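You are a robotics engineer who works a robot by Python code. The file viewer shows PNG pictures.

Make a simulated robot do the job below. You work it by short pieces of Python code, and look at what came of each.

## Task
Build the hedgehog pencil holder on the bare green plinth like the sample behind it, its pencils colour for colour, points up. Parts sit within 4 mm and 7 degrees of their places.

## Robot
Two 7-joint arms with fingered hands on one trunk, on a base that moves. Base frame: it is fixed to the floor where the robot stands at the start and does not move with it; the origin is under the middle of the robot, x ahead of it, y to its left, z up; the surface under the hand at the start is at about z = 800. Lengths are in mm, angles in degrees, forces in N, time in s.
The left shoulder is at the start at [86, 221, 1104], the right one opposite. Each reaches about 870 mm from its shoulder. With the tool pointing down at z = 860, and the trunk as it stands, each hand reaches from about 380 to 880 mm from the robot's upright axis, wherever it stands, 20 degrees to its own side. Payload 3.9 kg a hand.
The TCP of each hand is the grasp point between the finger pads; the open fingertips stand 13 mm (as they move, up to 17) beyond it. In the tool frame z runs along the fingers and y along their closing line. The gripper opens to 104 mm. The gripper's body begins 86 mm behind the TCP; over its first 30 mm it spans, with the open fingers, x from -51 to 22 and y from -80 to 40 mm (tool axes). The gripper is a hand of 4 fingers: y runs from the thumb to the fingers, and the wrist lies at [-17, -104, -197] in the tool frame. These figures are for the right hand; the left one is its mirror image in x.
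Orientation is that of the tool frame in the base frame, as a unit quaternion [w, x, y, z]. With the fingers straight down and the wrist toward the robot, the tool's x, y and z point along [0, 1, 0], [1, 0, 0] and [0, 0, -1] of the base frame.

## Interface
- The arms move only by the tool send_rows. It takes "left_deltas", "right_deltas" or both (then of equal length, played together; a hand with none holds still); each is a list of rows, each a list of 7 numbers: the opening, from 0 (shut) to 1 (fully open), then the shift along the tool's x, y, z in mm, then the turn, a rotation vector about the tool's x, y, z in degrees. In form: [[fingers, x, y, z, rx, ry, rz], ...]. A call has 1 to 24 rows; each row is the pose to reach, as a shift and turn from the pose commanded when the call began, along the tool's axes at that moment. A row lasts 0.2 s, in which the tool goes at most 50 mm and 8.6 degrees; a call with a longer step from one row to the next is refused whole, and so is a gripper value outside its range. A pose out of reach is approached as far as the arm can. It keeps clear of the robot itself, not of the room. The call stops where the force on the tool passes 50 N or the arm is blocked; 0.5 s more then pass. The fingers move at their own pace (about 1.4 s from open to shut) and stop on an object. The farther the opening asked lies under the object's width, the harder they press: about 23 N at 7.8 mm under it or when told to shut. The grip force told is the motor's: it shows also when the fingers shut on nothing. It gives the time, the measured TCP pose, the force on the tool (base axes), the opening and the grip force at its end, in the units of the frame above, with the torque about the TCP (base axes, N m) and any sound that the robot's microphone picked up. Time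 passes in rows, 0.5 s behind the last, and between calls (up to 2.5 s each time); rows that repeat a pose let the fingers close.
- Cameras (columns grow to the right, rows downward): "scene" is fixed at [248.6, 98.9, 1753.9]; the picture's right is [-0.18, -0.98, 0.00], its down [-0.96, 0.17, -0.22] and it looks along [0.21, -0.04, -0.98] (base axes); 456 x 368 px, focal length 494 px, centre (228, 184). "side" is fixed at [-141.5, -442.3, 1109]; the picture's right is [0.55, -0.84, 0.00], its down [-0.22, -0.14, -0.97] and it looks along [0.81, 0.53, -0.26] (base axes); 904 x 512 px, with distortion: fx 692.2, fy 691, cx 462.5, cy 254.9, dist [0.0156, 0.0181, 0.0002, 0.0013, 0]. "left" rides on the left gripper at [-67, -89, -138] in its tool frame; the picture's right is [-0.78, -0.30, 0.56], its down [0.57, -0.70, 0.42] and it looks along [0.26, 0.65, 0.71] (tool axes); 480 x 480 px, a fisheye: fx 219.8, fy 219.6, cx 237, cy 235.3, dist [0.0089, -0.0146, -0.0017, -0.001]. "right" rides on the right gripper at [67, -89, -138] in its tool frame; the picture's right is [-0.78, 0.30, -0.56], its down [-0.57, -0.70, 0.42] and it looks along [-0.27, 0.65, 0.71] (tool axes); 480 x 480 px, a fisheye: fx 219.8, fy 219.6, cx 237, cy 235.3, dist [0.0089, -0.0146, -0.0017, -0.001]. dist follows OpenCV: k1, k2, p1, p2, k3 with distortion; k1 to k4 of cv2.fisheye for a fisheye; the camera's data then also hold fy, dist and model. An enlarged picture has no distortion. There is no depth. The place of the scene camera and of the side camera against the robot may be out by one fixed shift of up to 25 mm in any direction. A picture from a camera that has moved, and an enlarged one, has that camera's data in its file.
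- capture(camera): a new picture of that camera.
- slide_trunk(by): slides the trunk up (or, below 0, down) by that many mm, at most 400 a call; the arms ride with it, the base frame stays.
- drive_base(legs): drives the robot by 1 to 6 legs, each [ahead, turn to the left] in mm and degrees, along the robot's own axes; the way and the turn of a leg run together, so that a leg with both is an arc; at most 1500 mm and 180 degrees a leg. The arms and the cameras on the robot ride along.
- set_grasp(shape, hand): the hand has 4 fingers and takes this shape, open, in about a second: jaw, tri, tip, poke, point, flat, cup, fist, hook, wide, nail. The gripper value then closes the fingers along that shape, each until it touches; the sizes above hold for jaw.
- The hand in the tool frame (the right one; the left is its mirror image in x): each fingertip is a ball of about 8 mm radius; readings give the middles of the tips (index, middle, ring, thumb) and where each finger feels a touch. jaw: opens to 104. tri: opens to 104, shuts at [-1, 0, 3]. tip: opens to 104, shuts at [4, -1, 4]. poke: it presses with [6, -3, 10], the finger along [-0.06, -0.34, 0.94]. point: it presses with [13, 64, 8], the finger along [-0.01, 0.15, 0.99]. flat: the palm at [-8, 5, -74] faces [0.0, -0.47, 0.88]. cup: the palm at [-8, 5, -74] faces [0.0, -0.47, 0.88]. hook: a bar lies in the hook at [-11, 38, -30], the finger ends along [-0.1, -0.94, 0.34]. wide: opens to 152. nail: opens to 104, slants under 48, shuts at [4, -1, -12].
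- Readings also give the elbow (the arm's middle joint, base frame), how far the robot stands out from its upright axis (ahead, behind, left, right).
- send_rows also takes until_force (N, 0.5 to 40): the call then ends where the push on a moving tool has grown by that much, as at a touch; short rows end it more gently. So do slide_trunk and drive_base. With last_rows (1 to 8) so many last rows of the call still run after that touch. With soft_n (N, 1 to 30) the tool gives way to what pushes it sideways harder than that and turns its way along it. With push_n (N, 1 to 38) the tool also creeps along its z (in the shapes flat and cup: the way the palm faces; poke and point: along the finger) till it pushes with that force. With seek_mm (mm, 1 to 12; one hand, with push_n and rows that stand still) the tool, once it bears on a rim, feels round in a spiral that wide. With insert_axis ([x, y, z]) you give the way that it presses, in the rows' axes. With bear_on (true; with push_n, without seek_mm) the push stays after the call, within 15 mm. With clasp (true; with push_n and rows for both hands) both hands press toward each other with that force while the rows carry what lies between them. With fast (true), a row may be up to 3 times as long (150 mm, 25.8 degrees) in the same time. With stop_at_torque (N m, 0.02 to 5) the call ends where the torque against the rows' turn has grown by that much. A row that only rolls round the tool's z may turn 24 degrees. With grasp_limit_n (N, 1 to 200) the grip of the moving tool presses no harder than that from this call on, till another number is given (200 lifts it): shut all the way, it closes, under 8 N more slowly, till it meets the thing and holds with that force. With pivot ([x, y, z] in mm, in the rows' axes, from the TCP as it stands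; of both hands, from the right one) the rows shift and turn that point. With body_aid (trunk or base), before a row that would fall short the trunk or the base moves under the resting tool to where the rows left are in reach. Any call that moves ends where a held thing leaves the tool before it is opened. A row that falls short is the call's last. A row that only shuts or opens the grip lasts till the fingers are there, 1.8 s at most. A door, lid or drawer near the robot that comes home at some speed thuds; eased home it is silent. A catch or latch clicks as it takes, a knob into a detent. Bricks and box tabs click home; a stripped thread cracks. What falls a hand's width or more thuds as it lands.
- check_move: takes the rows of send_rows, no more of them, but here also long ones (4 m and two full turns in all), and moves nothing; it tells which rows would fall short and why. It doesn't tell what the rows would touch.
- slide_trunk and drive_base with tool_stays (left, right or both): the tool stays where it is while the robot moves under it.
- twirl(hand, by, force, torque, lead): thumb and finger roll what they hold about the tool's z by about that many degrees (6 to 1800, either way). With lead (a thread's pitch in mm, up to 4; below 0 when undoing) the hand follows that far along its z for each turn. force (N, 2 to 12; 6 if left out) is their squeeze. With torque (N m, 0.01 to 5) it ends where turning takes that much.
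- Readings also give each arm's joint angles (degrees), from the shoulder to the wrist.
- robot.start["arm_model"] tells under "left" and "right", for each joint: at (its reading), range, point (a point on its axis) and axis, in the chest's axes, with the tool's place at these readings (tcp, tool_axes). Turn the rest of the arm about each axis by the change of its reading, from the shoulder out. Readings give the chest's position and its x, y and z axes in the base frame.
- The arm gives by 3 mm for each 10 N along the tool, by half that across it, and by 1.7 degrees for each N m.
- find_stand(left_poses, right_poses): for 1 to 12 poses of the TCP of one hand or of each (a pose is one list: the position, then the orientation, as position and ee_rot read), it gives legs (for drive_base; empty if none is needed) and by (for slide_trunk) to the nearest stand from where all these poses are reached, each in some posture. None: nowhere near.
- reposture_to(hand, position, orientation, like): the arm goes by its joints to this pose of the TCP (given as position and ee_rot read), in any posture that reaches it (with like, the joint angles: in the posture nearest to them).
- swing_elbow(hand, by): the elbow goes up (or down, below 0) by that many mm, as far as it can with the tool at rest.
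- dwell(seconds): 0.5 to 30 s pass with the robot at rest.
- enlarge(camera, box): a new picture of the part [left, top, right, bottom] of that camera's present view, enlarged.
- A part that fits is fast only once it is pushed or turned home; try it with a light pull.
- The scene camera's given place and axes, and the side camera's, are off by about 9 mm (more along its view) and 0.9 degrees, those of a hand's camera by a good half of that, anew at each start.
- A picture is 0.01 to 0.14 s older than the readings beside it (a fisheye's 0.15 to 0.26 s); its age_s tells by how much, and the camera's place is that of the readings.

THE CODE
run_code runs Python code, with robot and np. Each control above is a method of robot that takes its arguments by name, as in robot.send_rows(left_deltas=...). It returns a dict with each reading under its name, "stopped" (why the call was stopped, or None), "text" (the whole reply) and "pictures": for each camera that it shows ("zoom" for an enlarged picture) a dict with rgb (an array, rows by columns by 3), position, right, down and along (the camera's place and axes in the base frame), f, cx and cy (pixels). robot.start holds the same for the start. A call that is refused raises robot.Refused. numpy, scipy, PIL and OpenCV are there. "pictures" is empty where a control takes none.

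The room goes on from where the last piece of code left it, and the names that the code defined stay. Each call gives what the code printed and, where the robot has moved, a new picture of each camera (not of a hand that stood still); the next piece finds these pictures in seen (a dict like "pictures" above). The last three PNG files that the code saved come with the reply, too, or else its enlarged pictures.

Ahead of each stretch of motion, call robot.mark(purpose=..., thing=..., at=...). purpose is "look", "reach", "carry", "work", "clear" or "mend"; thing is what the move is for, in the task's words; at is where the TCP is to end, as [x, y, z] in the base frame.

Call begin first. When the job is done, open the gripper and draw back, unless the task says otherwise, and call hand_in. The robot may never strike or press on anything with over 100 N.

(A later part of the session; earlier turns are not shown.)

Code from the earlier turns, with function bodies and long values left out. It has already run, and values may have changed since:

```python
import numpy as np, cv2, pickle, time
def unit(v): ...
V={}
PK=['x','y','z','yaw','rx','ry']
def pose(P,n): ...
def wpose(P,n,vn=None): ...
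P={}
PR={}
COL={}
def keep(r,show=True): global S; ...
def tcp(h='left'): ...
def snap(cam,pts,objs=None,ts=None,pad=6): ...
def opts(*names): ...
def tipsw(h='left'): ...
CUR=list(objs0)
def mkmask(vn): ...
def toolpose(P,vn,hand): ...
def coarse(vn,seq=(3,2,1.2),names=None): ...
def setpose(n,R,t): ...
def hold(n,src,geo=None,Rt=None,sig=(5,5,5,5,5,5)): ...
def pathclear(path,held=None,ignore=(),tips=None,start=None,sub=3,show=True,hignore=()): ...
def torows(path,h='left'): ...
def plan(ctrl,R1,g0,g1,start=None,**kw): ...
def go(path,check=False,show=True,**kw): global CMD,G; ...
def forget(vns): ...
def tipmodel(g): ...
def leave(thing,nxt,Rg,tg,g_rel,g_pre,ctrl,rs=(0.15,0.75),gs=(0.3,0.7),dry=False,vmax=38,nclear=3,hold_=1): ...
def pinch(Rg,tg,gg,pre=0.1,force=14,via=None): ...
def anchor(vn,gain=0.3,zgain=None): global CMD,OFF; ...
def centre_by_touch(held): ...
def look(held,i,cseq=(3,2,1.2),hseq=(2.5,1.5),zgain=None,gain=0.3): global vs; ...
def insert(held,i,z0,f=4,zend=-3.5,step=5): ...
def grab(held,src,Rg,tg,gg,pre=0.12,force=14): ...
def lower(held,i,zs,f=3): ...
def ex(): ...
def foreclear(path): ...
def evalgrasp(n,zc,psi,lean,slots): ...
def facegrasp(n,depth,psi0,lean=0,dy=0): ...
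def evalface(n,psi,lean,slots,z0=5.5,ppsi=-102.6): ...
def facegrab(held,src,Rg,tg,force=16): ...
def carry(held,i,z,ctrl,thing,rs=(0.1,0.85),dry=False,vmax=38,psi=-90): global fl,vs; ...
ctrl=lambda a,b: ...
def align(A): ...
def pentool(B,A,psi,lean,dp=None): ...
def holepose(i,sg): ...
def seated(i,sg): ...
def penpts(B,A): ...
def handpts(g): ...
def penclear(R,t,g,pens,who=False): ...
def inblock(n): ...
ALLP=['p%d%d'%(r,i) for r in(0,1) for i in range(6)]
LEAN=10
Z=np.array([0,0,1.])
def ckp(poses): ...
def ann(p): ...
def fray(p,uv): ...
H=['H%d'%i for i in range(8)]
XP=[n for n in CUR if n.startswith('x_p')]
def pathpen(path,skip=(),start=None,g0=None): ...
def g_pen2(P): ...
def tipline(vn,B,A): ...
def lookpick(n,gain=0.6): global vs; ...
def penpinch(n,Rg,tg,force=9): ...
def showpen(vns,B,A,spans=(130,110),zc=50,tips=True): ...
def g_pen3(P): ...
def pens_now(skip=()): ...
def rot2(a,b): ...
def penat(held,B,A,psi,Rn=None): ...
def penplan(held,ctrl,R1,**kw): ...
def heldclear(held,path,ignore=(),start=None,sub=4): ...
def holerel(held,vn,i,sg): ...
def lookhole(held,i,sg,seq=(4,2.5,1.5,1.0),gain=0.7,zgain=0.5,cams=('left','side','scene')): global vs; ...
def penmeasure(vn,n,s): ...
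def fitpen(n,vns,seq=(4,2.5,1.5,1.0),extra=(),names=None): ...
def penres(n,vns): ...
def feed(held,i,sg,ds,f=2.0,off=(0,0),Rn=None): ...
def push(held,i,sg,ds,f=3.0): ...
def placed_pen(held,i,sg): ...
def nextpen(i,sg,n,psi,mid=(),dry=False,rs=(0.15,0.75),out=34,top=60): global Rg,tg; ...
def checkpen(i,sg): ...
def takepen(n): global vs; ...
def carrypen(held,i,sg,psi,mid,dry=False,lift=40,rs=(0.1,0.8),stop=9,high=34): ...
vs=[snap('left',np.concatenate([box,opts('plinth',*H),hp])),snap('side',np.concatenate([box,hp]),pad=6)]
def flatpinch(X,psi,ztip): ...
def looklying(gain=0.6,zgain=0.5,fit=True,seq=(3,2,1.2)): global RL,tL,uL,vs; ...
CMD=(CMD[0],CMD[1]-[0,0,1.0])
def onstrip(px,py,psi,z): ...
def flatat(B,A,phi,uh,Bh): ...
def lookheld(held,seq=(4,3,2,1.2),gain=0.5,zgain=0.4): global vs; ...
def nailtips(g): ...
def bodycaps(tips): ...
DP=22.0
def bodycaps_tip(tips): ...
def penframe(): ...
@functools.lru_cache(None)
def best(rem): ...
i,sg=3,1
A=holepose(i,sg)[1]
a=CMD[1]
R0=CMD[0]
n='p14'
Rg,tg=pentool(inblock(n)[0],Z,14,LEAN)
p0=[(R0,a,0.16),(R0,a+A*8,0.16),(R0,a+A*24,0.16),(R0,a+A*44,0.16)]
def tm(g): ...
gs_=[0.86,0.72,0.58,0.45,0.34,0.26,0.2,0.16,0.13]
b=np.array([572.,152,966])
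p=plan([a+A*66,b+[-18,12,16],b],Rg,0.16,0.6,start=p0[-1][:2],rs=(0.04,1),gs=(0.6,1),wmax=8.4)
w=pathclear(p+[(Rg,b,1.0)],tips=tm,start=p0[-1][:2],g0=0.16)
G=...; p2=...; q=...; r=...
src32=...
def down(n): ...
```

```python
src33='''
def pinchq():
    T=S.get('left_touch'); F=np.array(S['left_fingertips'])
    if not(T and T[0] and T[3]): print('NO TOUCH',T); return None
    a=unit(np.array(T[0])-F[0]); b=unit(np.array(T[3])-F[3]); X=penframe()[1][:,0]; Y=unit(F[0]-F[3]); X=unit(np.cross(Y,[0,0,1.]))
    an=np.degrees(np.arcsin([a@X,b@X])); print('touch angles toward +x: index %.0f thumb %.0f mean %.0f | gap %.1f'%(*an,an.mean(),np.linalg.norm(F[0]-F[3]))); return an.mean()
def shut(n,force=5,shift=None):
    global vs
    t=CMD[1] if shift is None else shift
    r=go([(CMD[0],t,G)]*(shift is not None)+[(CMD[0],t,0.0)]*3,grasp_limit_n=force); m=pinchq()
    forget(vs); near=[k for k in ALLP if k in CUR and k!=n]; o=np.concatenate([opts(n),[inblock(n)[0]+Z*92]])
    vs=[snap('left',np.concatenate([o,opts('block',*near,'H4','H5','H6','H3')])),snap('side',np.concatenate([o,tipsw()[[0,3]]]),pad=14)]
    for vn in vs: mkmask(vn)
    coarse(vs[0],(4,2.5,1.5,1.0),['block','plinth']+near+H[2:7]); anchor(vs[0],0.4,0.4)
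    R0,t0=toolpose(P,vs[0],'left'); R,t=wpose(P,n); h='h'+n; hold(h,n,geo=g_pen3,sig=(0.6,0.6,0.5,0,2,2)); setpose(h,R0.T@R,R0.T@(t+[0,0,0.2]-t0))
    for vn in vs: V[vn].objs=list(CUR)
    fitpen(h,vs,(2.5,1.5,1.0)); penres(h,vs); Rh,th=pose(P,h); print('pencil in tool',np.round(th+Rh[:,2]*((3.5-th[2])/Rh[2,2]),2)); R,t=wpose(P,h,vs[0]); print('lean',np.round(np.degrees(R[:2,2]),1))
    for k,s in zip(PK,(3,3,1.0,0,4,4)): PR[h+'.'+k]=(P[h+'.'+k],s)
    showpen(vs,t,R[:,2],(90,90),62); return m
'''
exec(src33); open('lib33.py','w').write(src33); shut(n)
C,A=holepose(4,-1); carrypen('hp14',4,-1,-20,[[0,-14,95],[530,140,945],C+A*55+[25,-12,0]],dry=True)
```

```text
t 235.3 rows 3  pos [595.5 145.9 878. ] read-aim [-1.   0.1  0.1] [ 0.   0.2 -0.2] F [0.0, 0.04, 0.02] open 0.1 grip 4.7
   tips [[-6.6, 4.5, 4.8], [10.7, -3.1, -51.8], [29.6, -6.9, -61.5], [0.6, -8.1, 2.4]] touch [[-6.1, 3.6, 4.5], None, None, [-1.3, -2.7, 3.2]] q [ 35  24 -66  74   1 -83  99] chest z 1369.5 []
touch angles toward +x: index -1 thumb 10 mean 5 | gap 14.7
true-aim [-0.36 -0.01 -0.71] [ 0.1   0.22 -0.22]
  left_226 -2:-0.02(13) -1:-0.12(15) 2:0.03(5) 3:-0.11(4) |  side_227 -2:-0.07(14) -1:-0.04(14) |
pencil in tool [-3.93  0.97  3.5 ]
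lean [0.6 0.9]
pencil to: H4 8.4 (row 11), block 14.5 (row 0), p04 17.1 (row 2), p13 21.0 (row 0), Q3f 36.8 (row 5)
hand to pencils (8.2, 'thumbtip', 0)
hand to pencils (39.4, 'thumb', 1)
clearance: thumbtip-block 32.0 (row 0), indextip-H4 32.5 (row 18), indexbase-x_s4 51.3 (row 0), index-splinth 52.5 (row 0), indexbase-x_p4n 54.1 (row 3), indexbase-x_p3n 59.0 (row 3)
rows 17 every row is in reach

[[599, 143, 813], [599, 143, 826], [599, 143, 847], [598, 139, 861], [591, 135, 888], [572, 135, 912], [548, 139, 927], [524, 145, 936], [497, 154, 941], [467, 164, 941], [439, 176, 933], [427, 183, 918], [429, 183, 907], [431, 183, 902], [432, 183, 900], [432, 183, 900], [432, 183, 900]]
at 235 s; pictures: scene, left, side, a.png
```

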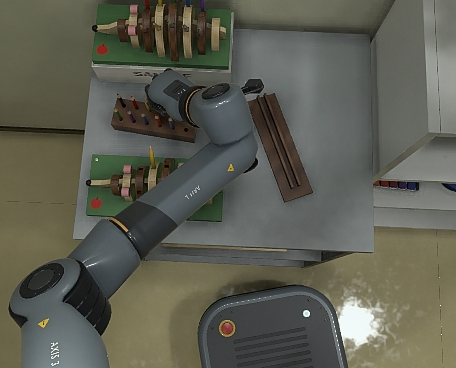

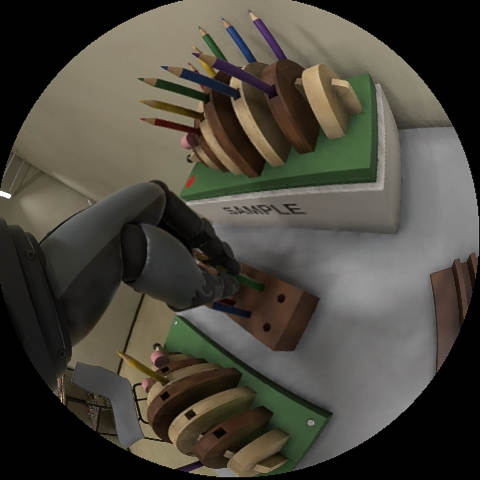

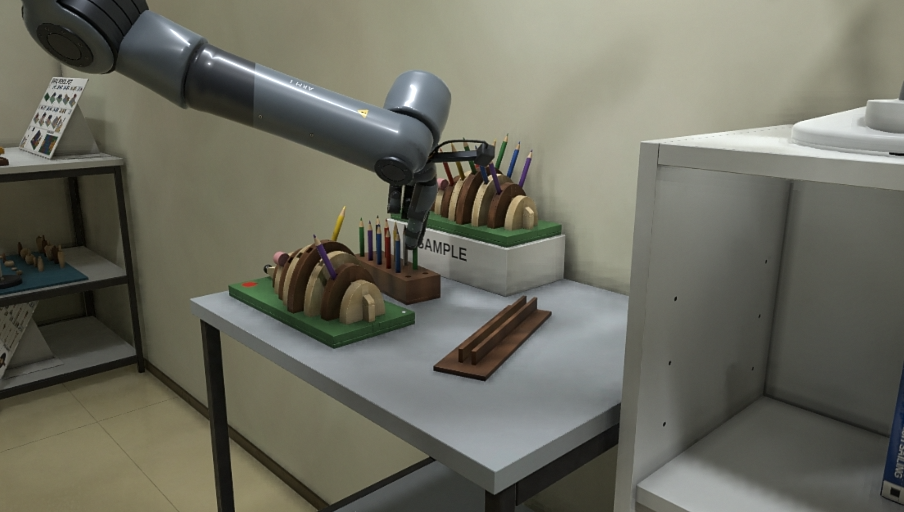

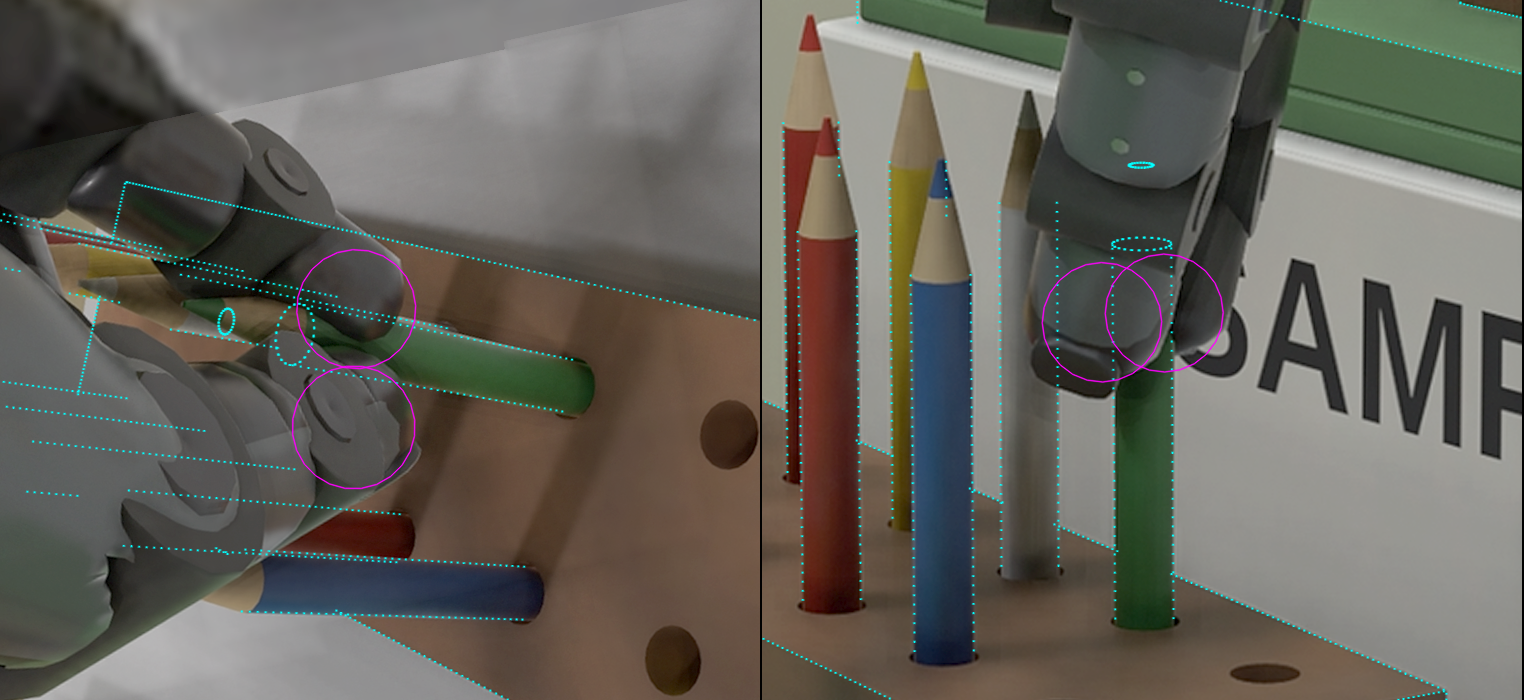

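```python
held,i,sg='hp14',4,-1
e=carrypen(held,i,sg,-20,[[0,-14,95],[530,140,945],C+A*55+[25,-12,0]])
```

```text
pencil to: H4 8.4 (row 11), block 14.5 (row 0), p04 17.1 (row 2), p13 21.0 (row 0), Q3f 36.8 (row 5)
hand to pencils (8.2, 'thumbtip', 0)
hand to pencils (39.4, 'thumb', 1)
clearance: thumbtip-block 32.0 (row 0), indextip-H4 32.5 (row 18), indexbase-x_s4 51.3 (row 0), index-splinth 52.5 (row 0), indexbase-x_p4n 54.1 (row 3), indexbase-x_p3n 59.0 (row 3)
rows 17 every row is in reach

t 238.8 rows 17  pos [400.  193.2 965.6] read-aim [-2.8  1.2  2.2] [-0.2 -0.3 -0. ] F [-0.28, -0.19, 0.0] open 0.1 grip 5.0
   tips [[-6.6, 4.5, 4.8], [10.3, -1.9, -54.6], [29.7, -4.8, -62.9], [0.6, -8.1, 2.4]] touch [[-6.2, 3.1, 3.9], None, None, [-3.0, -3.6, 3.1]] q [  9  68 -80 123 -53 -72 117] chest z 1367.8 []
hp14 x=-11.15(0.31) y=-9.68(0.32) z=68.00(0.42) yaw=55.21(0.00) rx=0.17(0.36) ry=168.91(0.37)
Tl145 e0=0.05(0.03) e1=-0.17(0.07) e2=-0.02(0.03) e3=1.64(0.17) e4=-0.68(0.08) e5=-1.36(0.10)
true-aim [-1.19  0.5   0.83] [-0.12 -0.43 -0.06]
end: along spine -2.32 outward 3.11 height 11.56 | lean spine 2.0 outward -2.0
  left_228 -2:0.04(26) -1:-0.08(28) 0:-0.09(7) 2:-0.00(5) 3:0.12(7) |  side_229 -2:0.03(30) -1:0.11(29) 1:0.24(7) 2:-0.17(5) 3:-0.10(7) |  scene_230 0:-6.08(2) |
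at 239 s; pictures: scene, left, side, a.png
```

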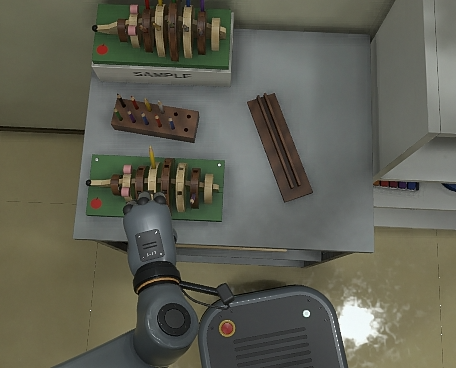

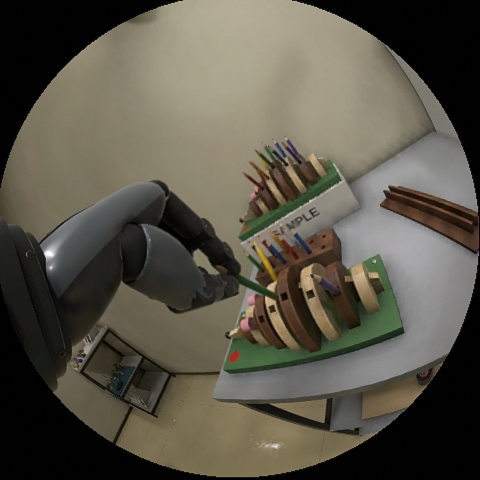

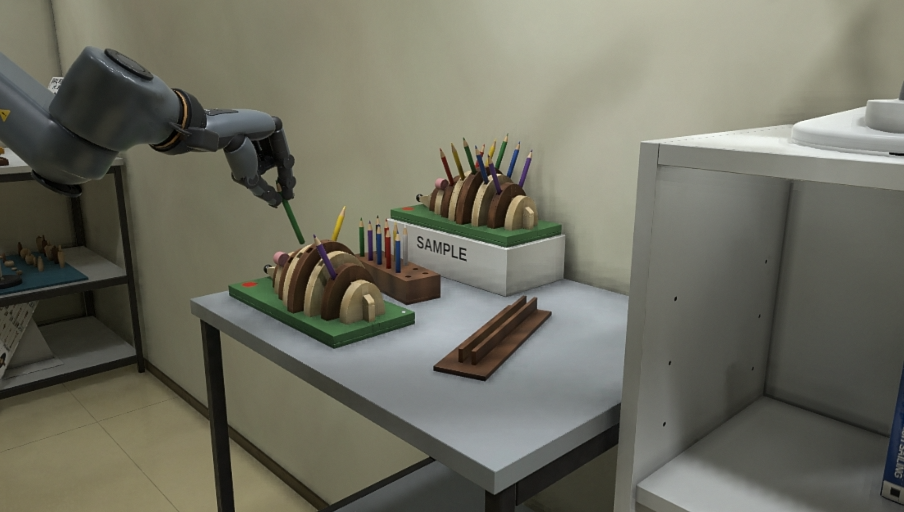

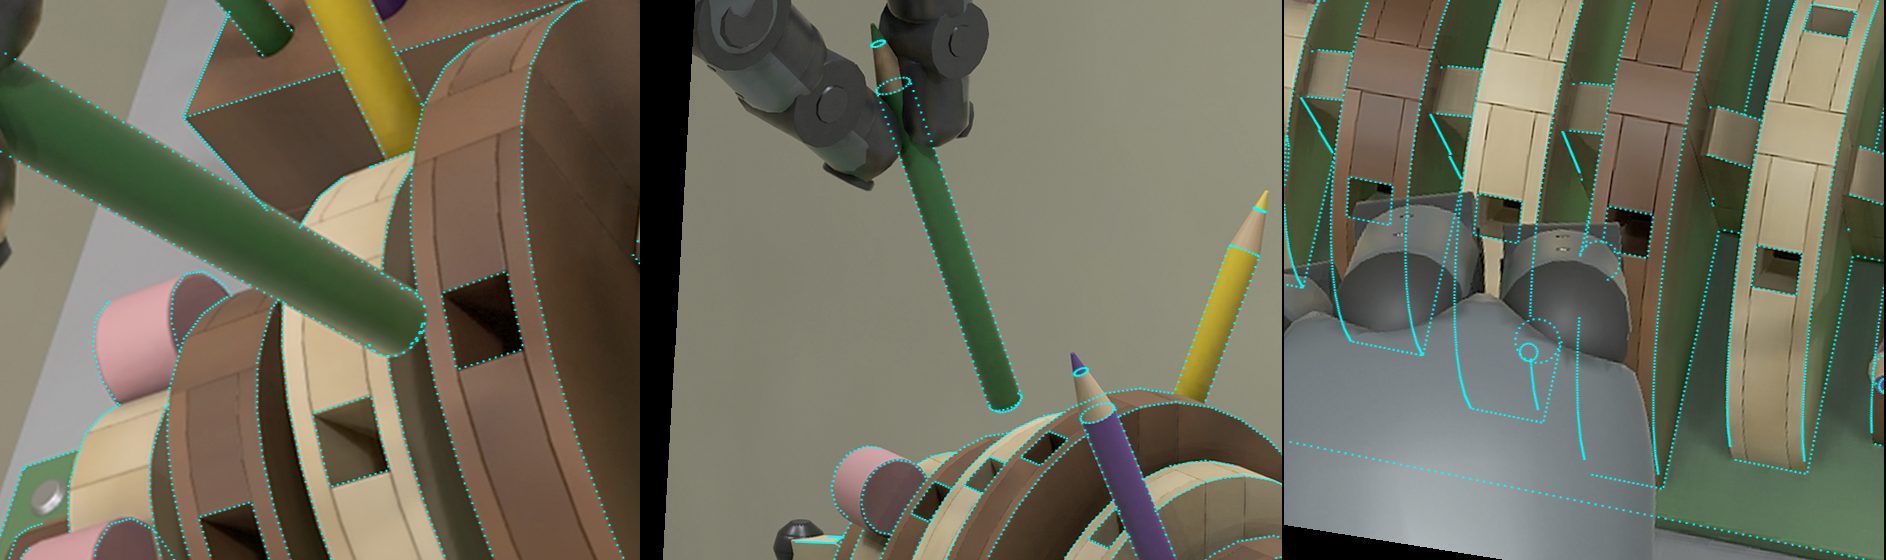

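```python
anchor(vs[0],0.7)
r=feed(held,i,sg,[9.5,7,5,4.5,4.5,4.5],f=2.5); e=lookhole(held,i,sg,(2.5,1.5,1.0),gain=0.9,cams=('left','side')); penres(held,vs)
```

```text
true-aim [-0.36  0.15  0.41] [-0.04 -0.13 -0.02]
t 240.2 rows 6  pos [406.  190.7 958.2] read-aim [ 0.9 -1.2  0.2] [-0.1  0.4  0.3] F [-0.09, 0.46, 0.02] open 0.1 grip 5.1
   tips [[-6.6, 4.5, 4.8], [10.3, -1.9, -54.6], [29.7, -4.8, -62.9], [0.6, -8.1, 2.4]] touch [[-4.6, 2.9, 3.8], None, None, [-2.8, -2.7, 2.9]] q [  9  68 -79 120 -55 -70 121] chest z 1367.8 []
hp14 x=-11.29(0.35) y=-9.91(0.36) z=67.63(0.42) yaw=55.21(0.00) rx=0.12(0.39) ry=168.94(0.40)
Tl146 e0=0.15(0.03) e1=-0.21(0.07) e2=0.08(0.03) e3=0.44(0.16) e4=0.50(0.08) e5=-1.03(0.09)
true-aim [ 1.34 -0.69 -0.79] [0.1  0.22 0.34]
end: along spine 0.39 outward -0.46 height 3.50 | lean spine 0.0 outward -0.2
  left_231 -2:0.01(25) -1:-0.21(27) 0:-0.05(4) 2:-0.02(5) 3:0.07(6) |  side_232 -2:0.07(28) -1:0.12(28) 1:0.22(7) 2:-0.06(5) 3:0.02(7) |
at 240 s; pictures: scene, left, side, a.png
```

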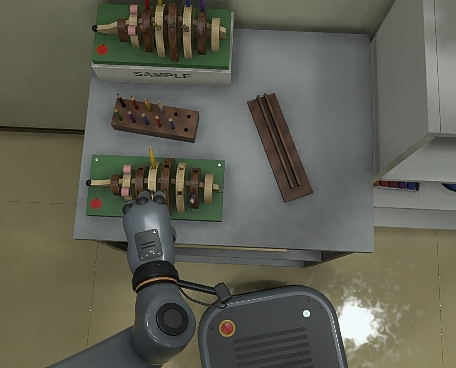

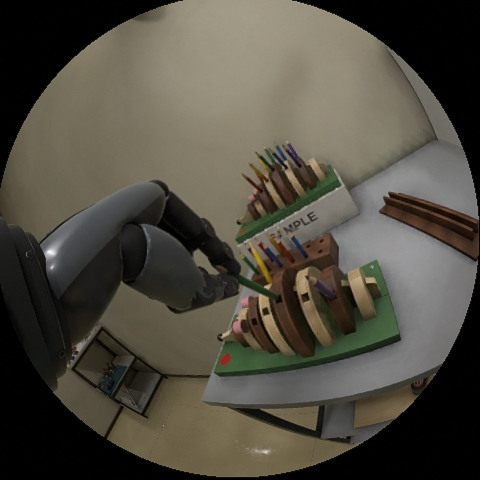

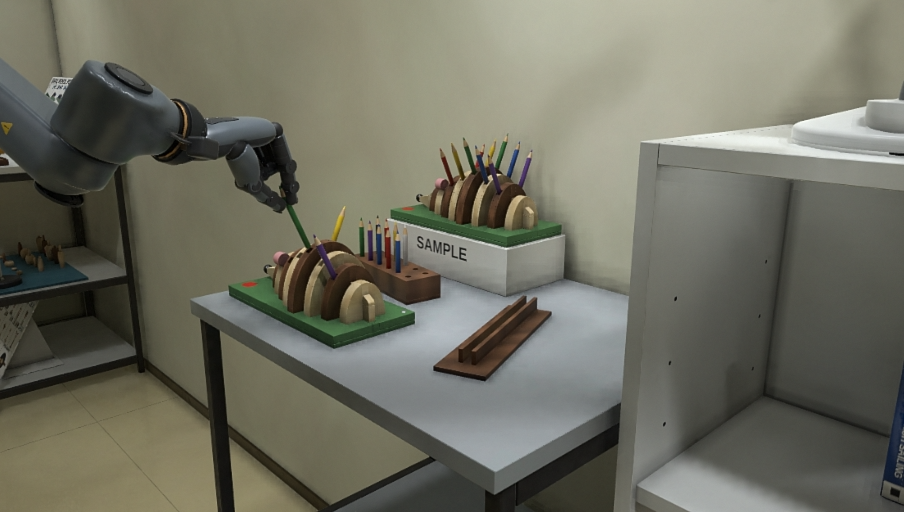

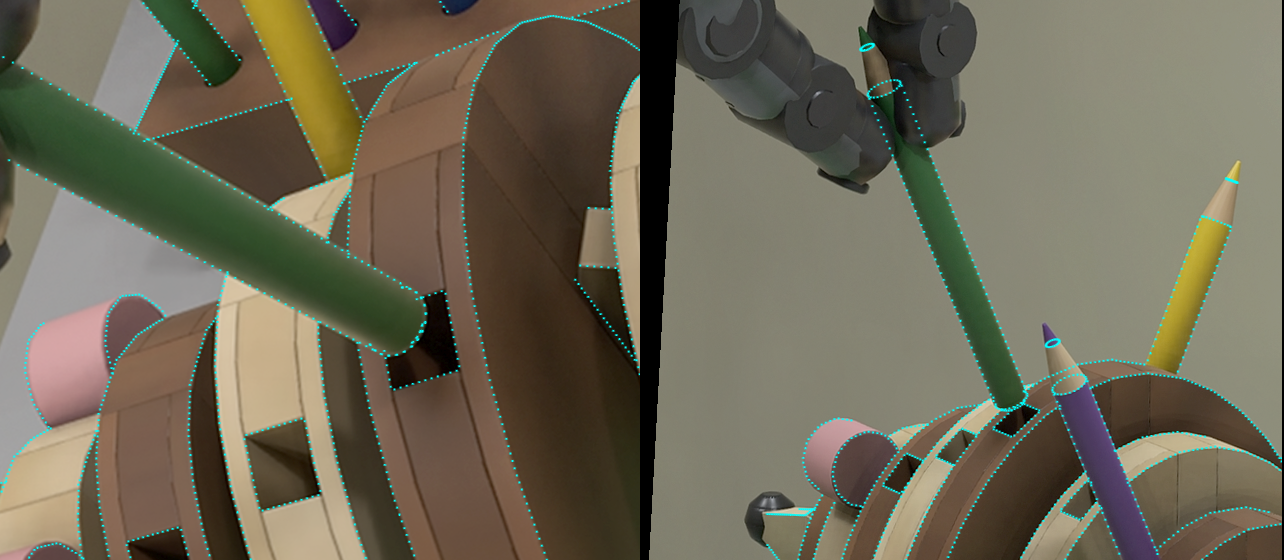

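```python
DEPTH={2:26.6,6:26.6,3:29.0,5:29.0,4:29.0}
src34='''
def seatpen(held,i,sg,d0):
    ds=[d for d in(7,4.5,2,0,-2,-4.5) if d<d0-0.7]+[-4.5]
    r=feed(held,i,sg,ds,f=2.0); z0=P[held+'.z']; old=pose(P,held)
    for k,s in zip(PK,(1.2,1.2,1.5,0,1,1)): PR[held+'.'+k]=(P[held+'.'+k],s)
    e=lookhole(held,i,sg,(2.5,1.5,1.0),gain=0.5,cams=('left','side')); penres(held,vs)
    if r['stopped'] or e[2]>-2.5 or np.abs(e[:2]).max()>1.8: print('NOT IN?'); return False
    D=DEPTH[i]; r=push(held,i,sg,[-7.5,-12,-16.5,-21,-D+2.5,-D+0.7,-D+0.7]); return not r['stopped']
'''
exec(src34); open('lib34.py','w').write(src34)
ok=seatpen(held,i,sg,3.5); print(ok)
```

```text
t 241.8 rows 5 STOP: stopped in row 5 (left hand): the force on the tool changed  pos [406.6 192.  951.8] read-aim [-2.5  0.9  2.2] [-0.1  0.4 -0. ] F [0.1, -0.5, 0.5] open 0.1 grip 4.7
   tips [[-7.0, 3.7, 4.0], [10.3, -1.9, -54.6], [29.7, -4.8, -62.9], [-1.3, -8.3, 3.6]] touch [[-5.9, 0.9, 4.2], None, None, [-2.5, -4.7, 2.9]] q [  9  67 -79 119 -56 -69 121] chest z 1367.7 []
hp14 x=-11.47(0.42) y=-11.19(0.43) z=66.40(0.51) yaw=55.21(0.00) rx=-0.27(0.38) ry=169.29(0.54)
Tl147 e0=0.18(0.03) e1=-0.22(0.08) e2=0.10(0.03) e3=1.62(0.16) e4=-0.55(0.08) e5=-0.38(0.09)
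true-aim [ 0.32  0.13 -1.01] [0.08 0.14 0.06]
end: along spine 0.39 outward 1.64 height -1.47 | lean spine 0.1 outward 0.4
  left_233 -2:-0.07(25) -1:-0.23(28) 0:0.29(3) 2:-0.32(2) 3:0.08(7) |  side_234 -2:0.16(28) -1:0.27(28) 1:0.09(1) 2:-0.06(6) 3:0.03(7) |
NOT IN?
False
at 242 s; pictures: scene, left, side, a.png
```

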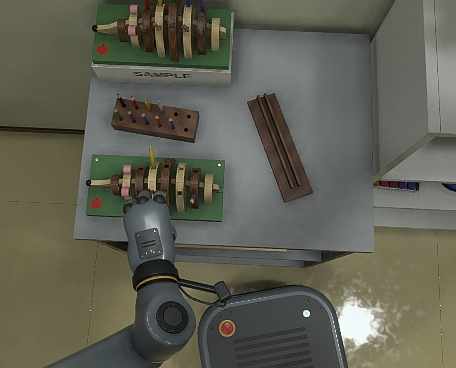

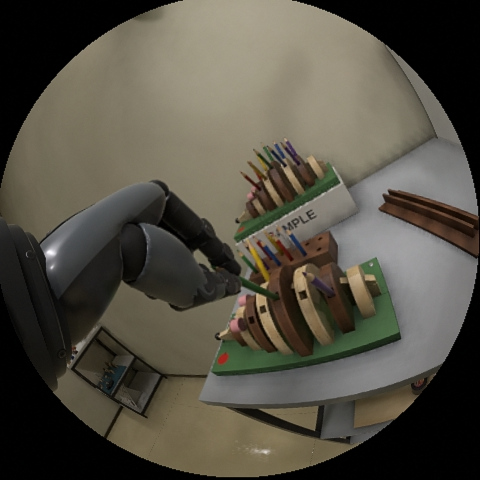

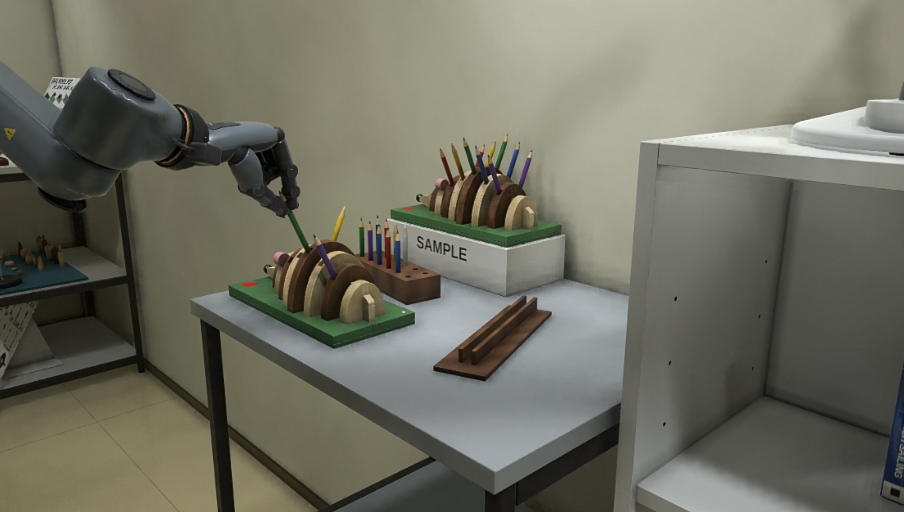

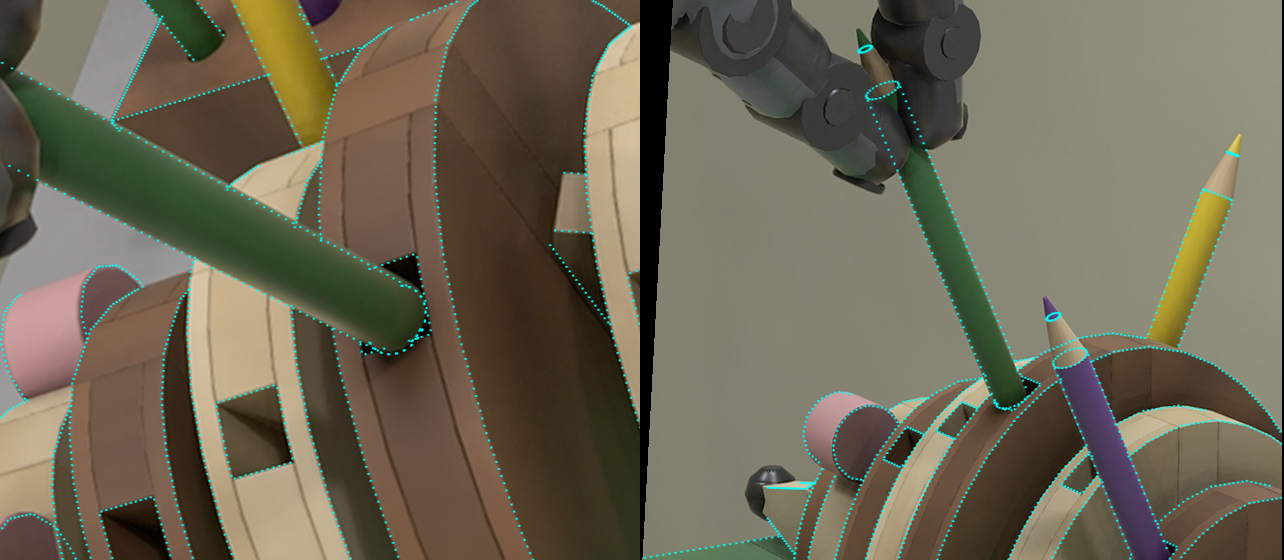

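```python
import inspect
import os
def cmdrel(held,i,sg):
    C,A=holepose(i,sg); ex_=wpose(P,'SP')[0][:,0]; ex_=unit(ex_-A*(ex_@A)); ey=np.cross(A,ex_)*sg
    Rh,th=pose(P,held)
    for nm,(R,t) in (('cmd',CMD[:2]),('read',tcp())):
        d=t+R@th-C; a=R@Rh[:,2]; print(nm,'end: spine %.2f outward %.2f height %.2f | lean %.1f %.1f'%(d@ex_,d@ey,d@A,np.degrees(a@ex_),np.degrees(a@ey)))
cmdrel(held,i,sg); holerel(held,vs[0],i,sg)
print(S['left_force'] if 'left_force' in S else [k for k in S])
```

```text
cmd end: spine 0.52 outward 1.47 height -0.95 | lean 0.1 0.4
read end: spine 0.50 outward 3.25 height -0.42 | lean -0.2 0.2
end: along spine 0.39 outward 1.64 height -1.47 | lean spine 0.1 outward 0.4
['stopped', 'text', 't', 'left_position', 'left_ee_rot', 'left_wrist_force', 'left_wrist_torque', 'left_opening', 'left_gripper_force', 'left_shape', 'left_fingertips', 'left_touch', 'left_joint angles', 'left_elbow', 'right_position', 'right_ee_rot', 'right_wrist_force', 'right_wrist_torque', 'right_opening', 'right_gripper_force', 'right_shape', 'right_fingertips', 'right_joint angles', 'right_elbow', "left joints allow a turn about the tool's z of", 'trunk travel left (down, up)', 'robot x, y, heading', 'stands out', 'chest position', 'chest axes', 'stopped in row 5 (left hand)']
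at 242 s; pictures: none, as the robot has not moved
```

```python
C,A=holepose(i,sg)
robot.mark(purpose='carry',thing='green pencil',at=[float(x) for x in penat(held,C-A*28.3,A,0,Rn=CMD[0])[1]])
r=feed(held,i,sg,[-0.3,-0.5,-2.3,-4.5,-4.5],off=(-0.1,-0.2))
for k,s in zip(PK,(1.2,1.2,1.5,0,1,1)): PR[held+'.'+k]=(P[held+'.'+k],s)
e=lookhole(held,i,sg,(2.5,1.5,1.0),gain=0.4,cams=('left','side')); penres(held,vs); cmdrel(held,i,sg)
```

```text
t 242.9 rows 5  pos [412.9 192.4 950.6] read-aim [1.3 1.1 1. ] [-0.2  0.2 -0.1] F [1.0, -0.2, 0.4] open 0.1 grip 4.9
   tips [[-7.0, 3.7, 4.0], [10.3, -1.9, -54.6], [29.7, -4.8, -62.9], [0.9, -7.7, 2.4]] touch [[-5.4, 1.2, 2.2], None, None, [-2.4, -4.8, 3.7]] q [  9  67 -79 119 -55 -69 121] chest z 1367.8 []
hp14 x=-11.03(0.58) y=-12.00(0.60) z=67.45(0.56) yaw=55.21(0.00) rx=0.12(0.43) ry=169.36(0.81)
Tl148 e0=0.30(0.03) e1=-0.03(0.08) e2=0.11(0.03) e3=-1.17(0.16) e4=-0.40(0.07) e5=0.99(0.09)
true-aim [0.13 0.68 2.01] [0.09 0.12 0.05]
end: along spine -1.26 outward -0.07 height -3.74 | lean spine 0.3 outward -0.4
  left_235 -2:0.06(23) -1:-0.12(29) 2:0.17(2) 3:0.49(2) |  side_236 -2:-0.00(25) -1:0.05(29) 2:-0.13(6) 3:0.01(6) |
cmd end: spine -0.78 outward 0.23 height -4.66 | lean 0.3 -0.3
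read end: spine -1.51 outward -0.67 height -5.06 | lean 0.0 -0.4
at 243 s; pictures: scene, left, side, a.png
```

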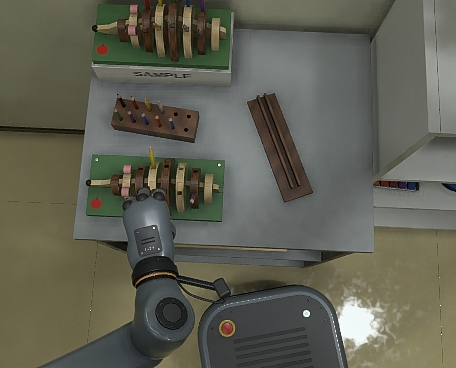

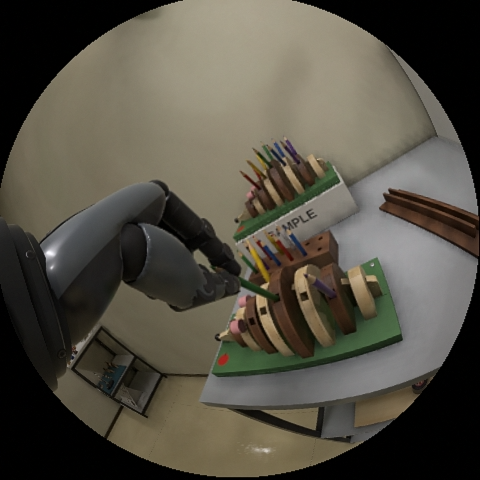

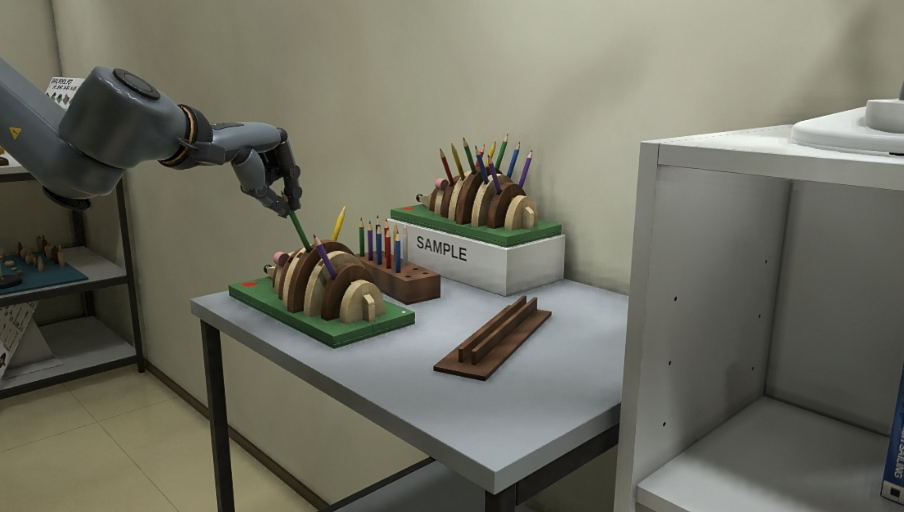

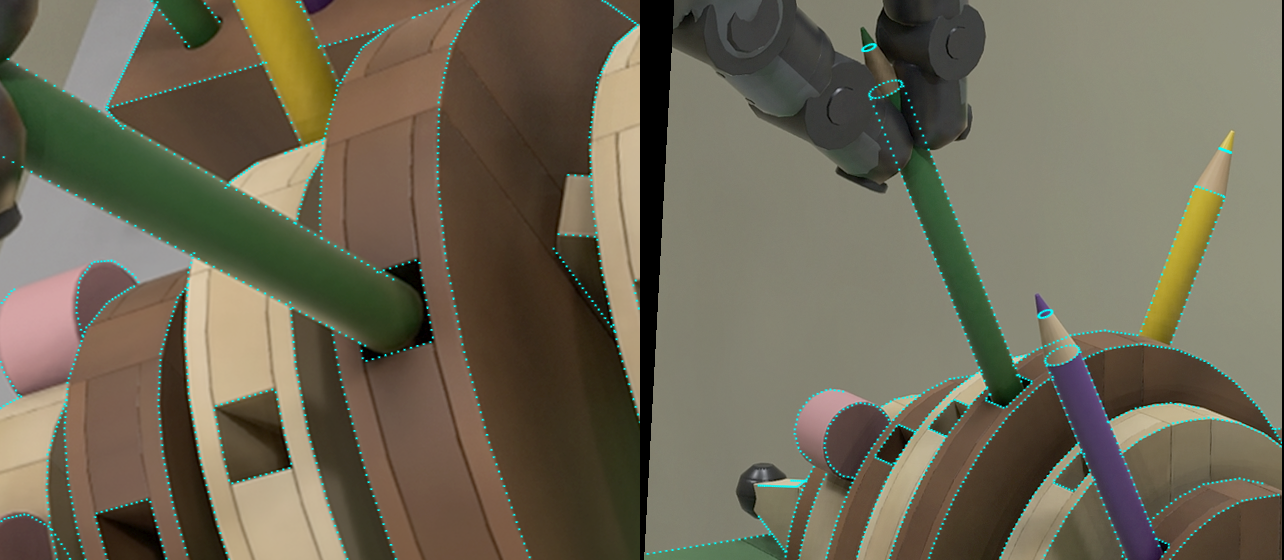

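```python
r=push(held,i,sg,[-7.5,-12,-16.5,-21,-26.5,-28.6,-28.6]); cmdrel(held,i,sg)
print(XP)
for n in ALLP:
    if n in CUR: print(n,COL[n],np.round(inblock(n)[0],1))
for ii in range(2,7):
    for s_ in(-1,1):
        C,A=holepose(ii,s_); print(ii,s_,np.round(C,1),np.round(A,2), 'tip',np.round(C+A*(92-DEPTH[ii])))
```

```text
t 244.5 rows 7  pos [420.  189.4 926.3] read-aim [-0.9  0.2 -2.3] [-0.2  0.  -0.1] F [0.0, -0.4, 0.5] open 0.1 grip 5.6
   tips [[-7.0, 3.7, 4.0], [10.3, -1.9, -54.6], [29.7, -4.8, -62.9], [0.1, -6.5, 2.1]] touch [[-4.2, 0.6, 3.9], None, None, [-2.8, -3.8, 2.7]] q [ 10  63 -79 113 -56 -67 122] chest z 1367.8 []
cmd end: spine -0.36 outward 0.41 height -28.60 | lean 0.3 -0.3
read end: spine -0.13 outward 2.22 height -30.35 | lean 0.1 -0.3
['x_p2n', 'x_p2f', 'x_p3n', 'x_p3f', 'x_p4n', 'x_p4f', 'x_p5n', 'x_p5f', 'x_p6n', 'x_p6f']
p00 green [607.3 250.2 806. ]
p01 purple [598.5 225.6 806. ]
p02 blue [589.7 201.1 806. ]
p03 red [580.8 176.5 806. ]
p04 blue [572.1 152.1 806. ]
p10 black [633.7 240.9 806. ]
p11 red [624.9 216.1 806. ]
p12 yellow [616.1 191.7 806. ]
p13 white [607.1 167.1 806. ]
2 -1 [447.7 230.  868.3] [-0.4   0.09  0.91] tip [422. 236. 928.]
2 1 [490.9 220.5 868.2] [ 0.4  -0.09  0.91] tip [517. 215. 928.]
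3 -1 [441.4 205.6 880. ] [-0.4   0.09  0.91] tip [416. 211. 938.]
3 1 [486.1 195.8 880.2] [ 0.39 -0.09  0.91] tip [511. 190. 938.]
4 -1 [435.9 181.8 891.3] [-0.4   0.08  0.91] tip [411. 187. 949.]
4 1 [481.9 171.9 891.3] [ 0.4  -0.09  0.91] tip [507. 166. 949.]
5 -1 [431.  156.8 880.1] [-0.4   0.09  0.91] tip [406. 162. 938.]
5 1 [475.7 147.1 880.2] [ 0.4  -0.09  0.91] tip [501. 142. 938.]
6 -1 [426.2 132.2 868.3] [-0.4   0.09  0.91] tip [400. 138. 928.]
6 1 [469.4 122.3 868.4] [ 0.4  -0.09  0.91] tip [495. 116. 928.]
at 245 s; pictures: scene, left, side
```

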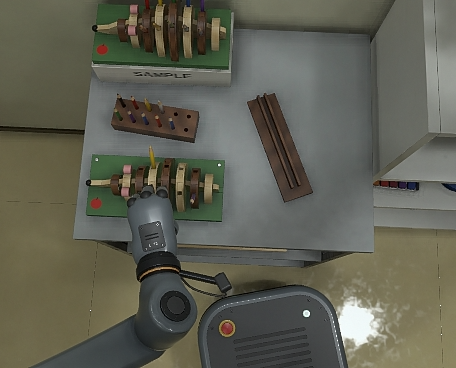

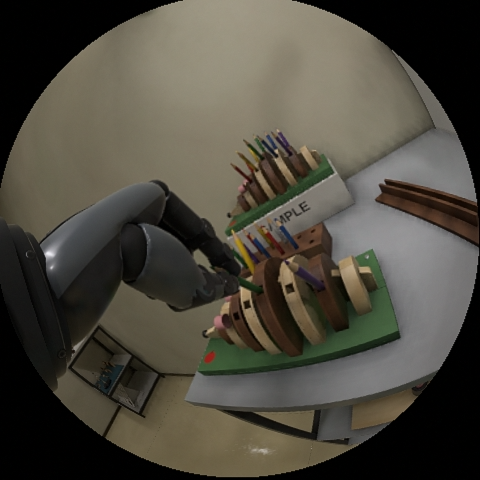

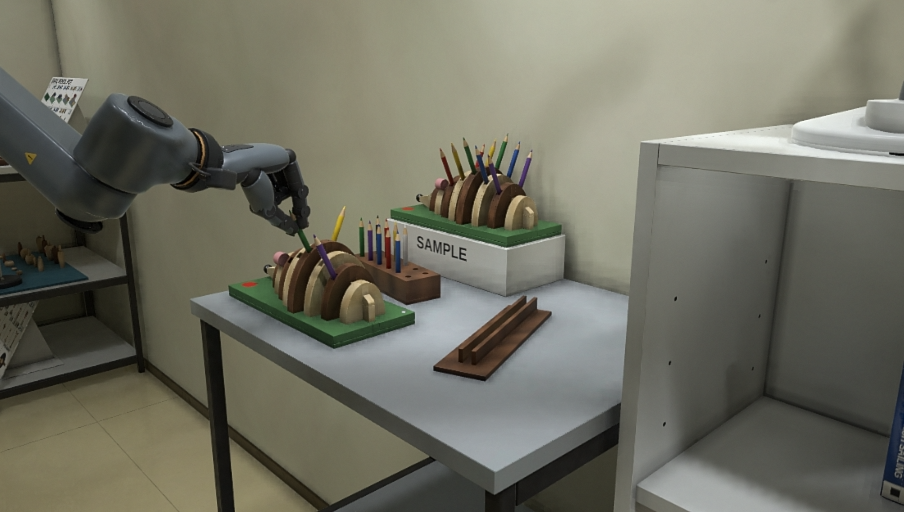

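```python
print(placed_pen(held,i,sg))
nextpen(4,-1,'p04',-30,mid=[[470,175,995]],dry=True)
```

```text
Q4n
hand to pencils (39.0, 'thumb', 0)
hand to pencils (2.7, 'thumbtip', 1)
clearance: thumbtip-H4 29.4 (row 0), thumbtip-block 41.8 (row 13), thumbtip-table 75.5 (row 13), indexbase-x_s4 75.7 (row 13), index-splinth 77.9 (row 13), indexbase-x_p5n 87.5 (row 10)
rows 15 every row is in reach

[[421, 189, 929], [417, 190, 937], [411, 191, 952], [411, 191, 966], [434, 185, 980], [464, 178, 984], [493, 171, 981], [521, 165, 974], [549, 160, 961], [569, 156, 937], [573, 156, 915], [573, 156, 904], [573, 156, 895], [573, 156, 890], [573, 156, 890]]
at 245 s; pictures: scene, side
```

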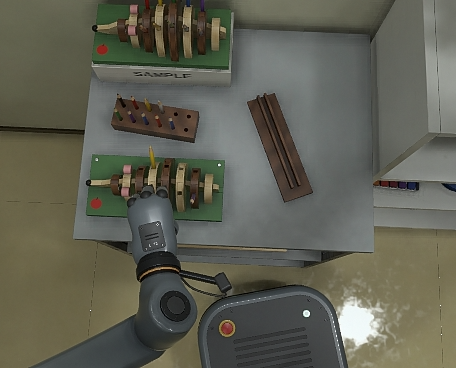

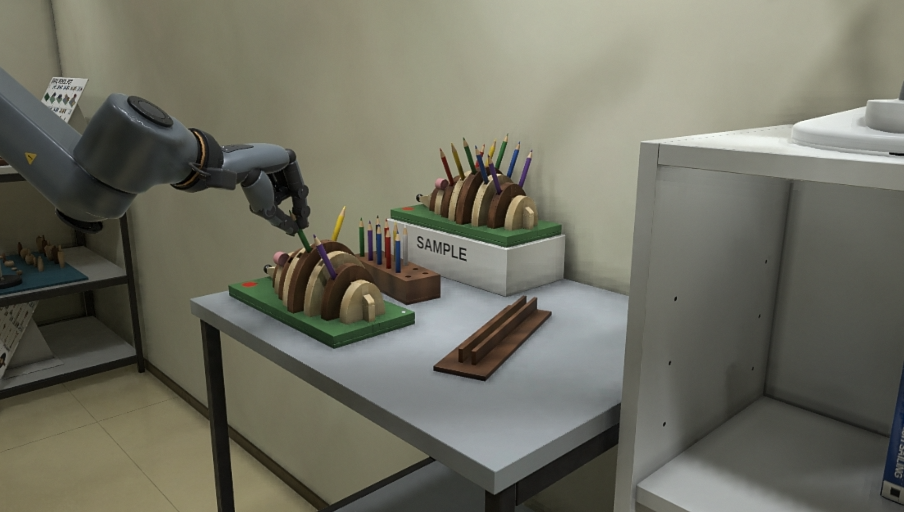

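```python
nextpen(4,-1,'p04',-30,mid=[[470,175,1000]],dry=True,out=44)
```

```text
hand to pencils (39.0, 'thumb', 0)
hand to pencils (4.2, 'thumbtip', 0)
clearance: thumbtip-H4 29.4 (row 0), thumbtip-block 41.8 (row 13), thumbtip-table 75.5 (row 13), indexbase-x_s4 75.7 (row 13), index-splinth 77.9 (row 13), indexbase-x_p5n 87.4 (row 10)
rows 15 every row is in reach

[[421, 189, 929], [417, 190, 937], [411, 191, 952], [408, 192, 967], [427, 187, 986], [459, 179, 989], [490, 172, 986], [519, 166, 977], [548, 160, 963], [568, 156, 938], [573, 156, 916], [573, 156, 904], [573, 156, 895], [573, 156, 890], [573, 156, 890]]
at 245 s; pictures: scene, side
```

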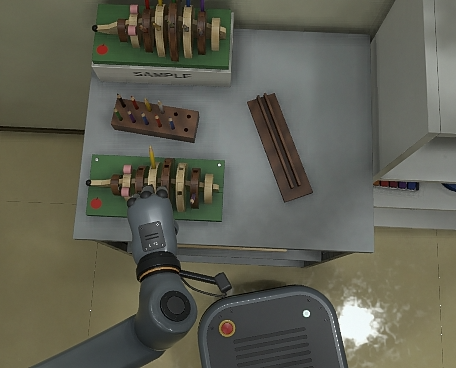

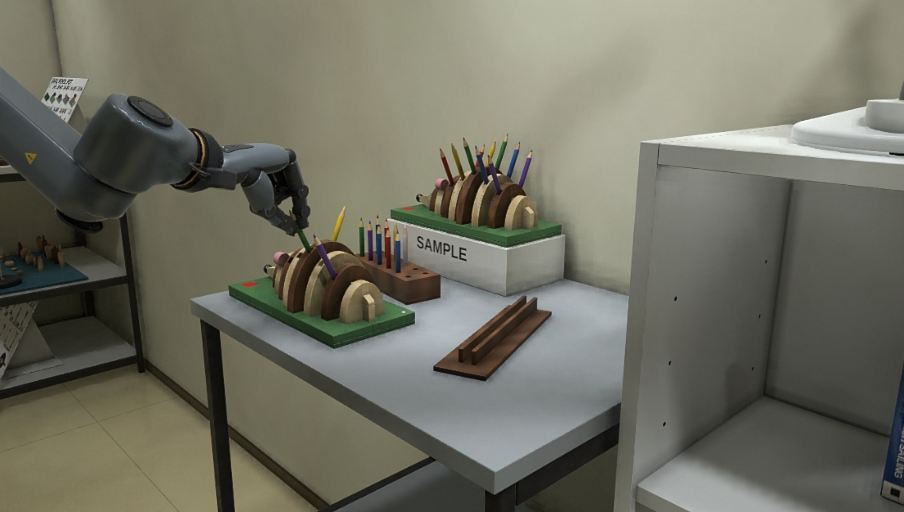

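```python
nextpen(4,-1,'p04',-30,mid=[[470,175,1000]],out=44)
```

```text
hand to pencils (39.0, 'thumb', 0)
hand to pencils (4.2, 'thumbtip', 0)
clearance: thumbtip-H4 29.4 (row 0), thumbtip-block 41.8 (row 13), thumbtip-table 75.5 (row 13), indexbase-x_s4 75.7 (row 13), index-splinth 77.9 (row 13), indexbase-x_p5n 87.4 (row 10)
rows 15 every row is in reach

t 248.9 rows 12  pos [570.8 155.6 889.3] read-aim [-2.1  0.  -0.8] [-0.1  0.2 -0.3] F [0.4, -0.3, 0.9] open 14.3 grip 0.1
   tips [[-7.7, 14.4, 3.7], [11.1, -3.2, -46.4], [30.2, -6.7, -54.5], [-0.2, -14.8, 3.4]] touch None q [ 35  49 -77  95  -1 -50  80] chest z 1368.4 []
Tl150 e0=0.09(0.03) e1=0.04(0.03) e2=0.09(0.02) e3=0.72(0.05) e4=1.28(0.05) e5=1.51(0.07)
true-aim [-1.35  1.3   0.73] [-0.02  0.2  -0.24]
pinch middle - pencil axis: across -0.66 along -1.18 | below tip 9.2 | tip gap 30.1
end: along spine 0.13 outward 0.97 height -29.23 | lean spine 0.8 outward 0.6
  side_239 -2:-0.11(23) -1:-0.05(22) 2:-0.09(8) 3:0.03(8) |
at 249 s; pictures: scene, left, side, a.png, b.png
```

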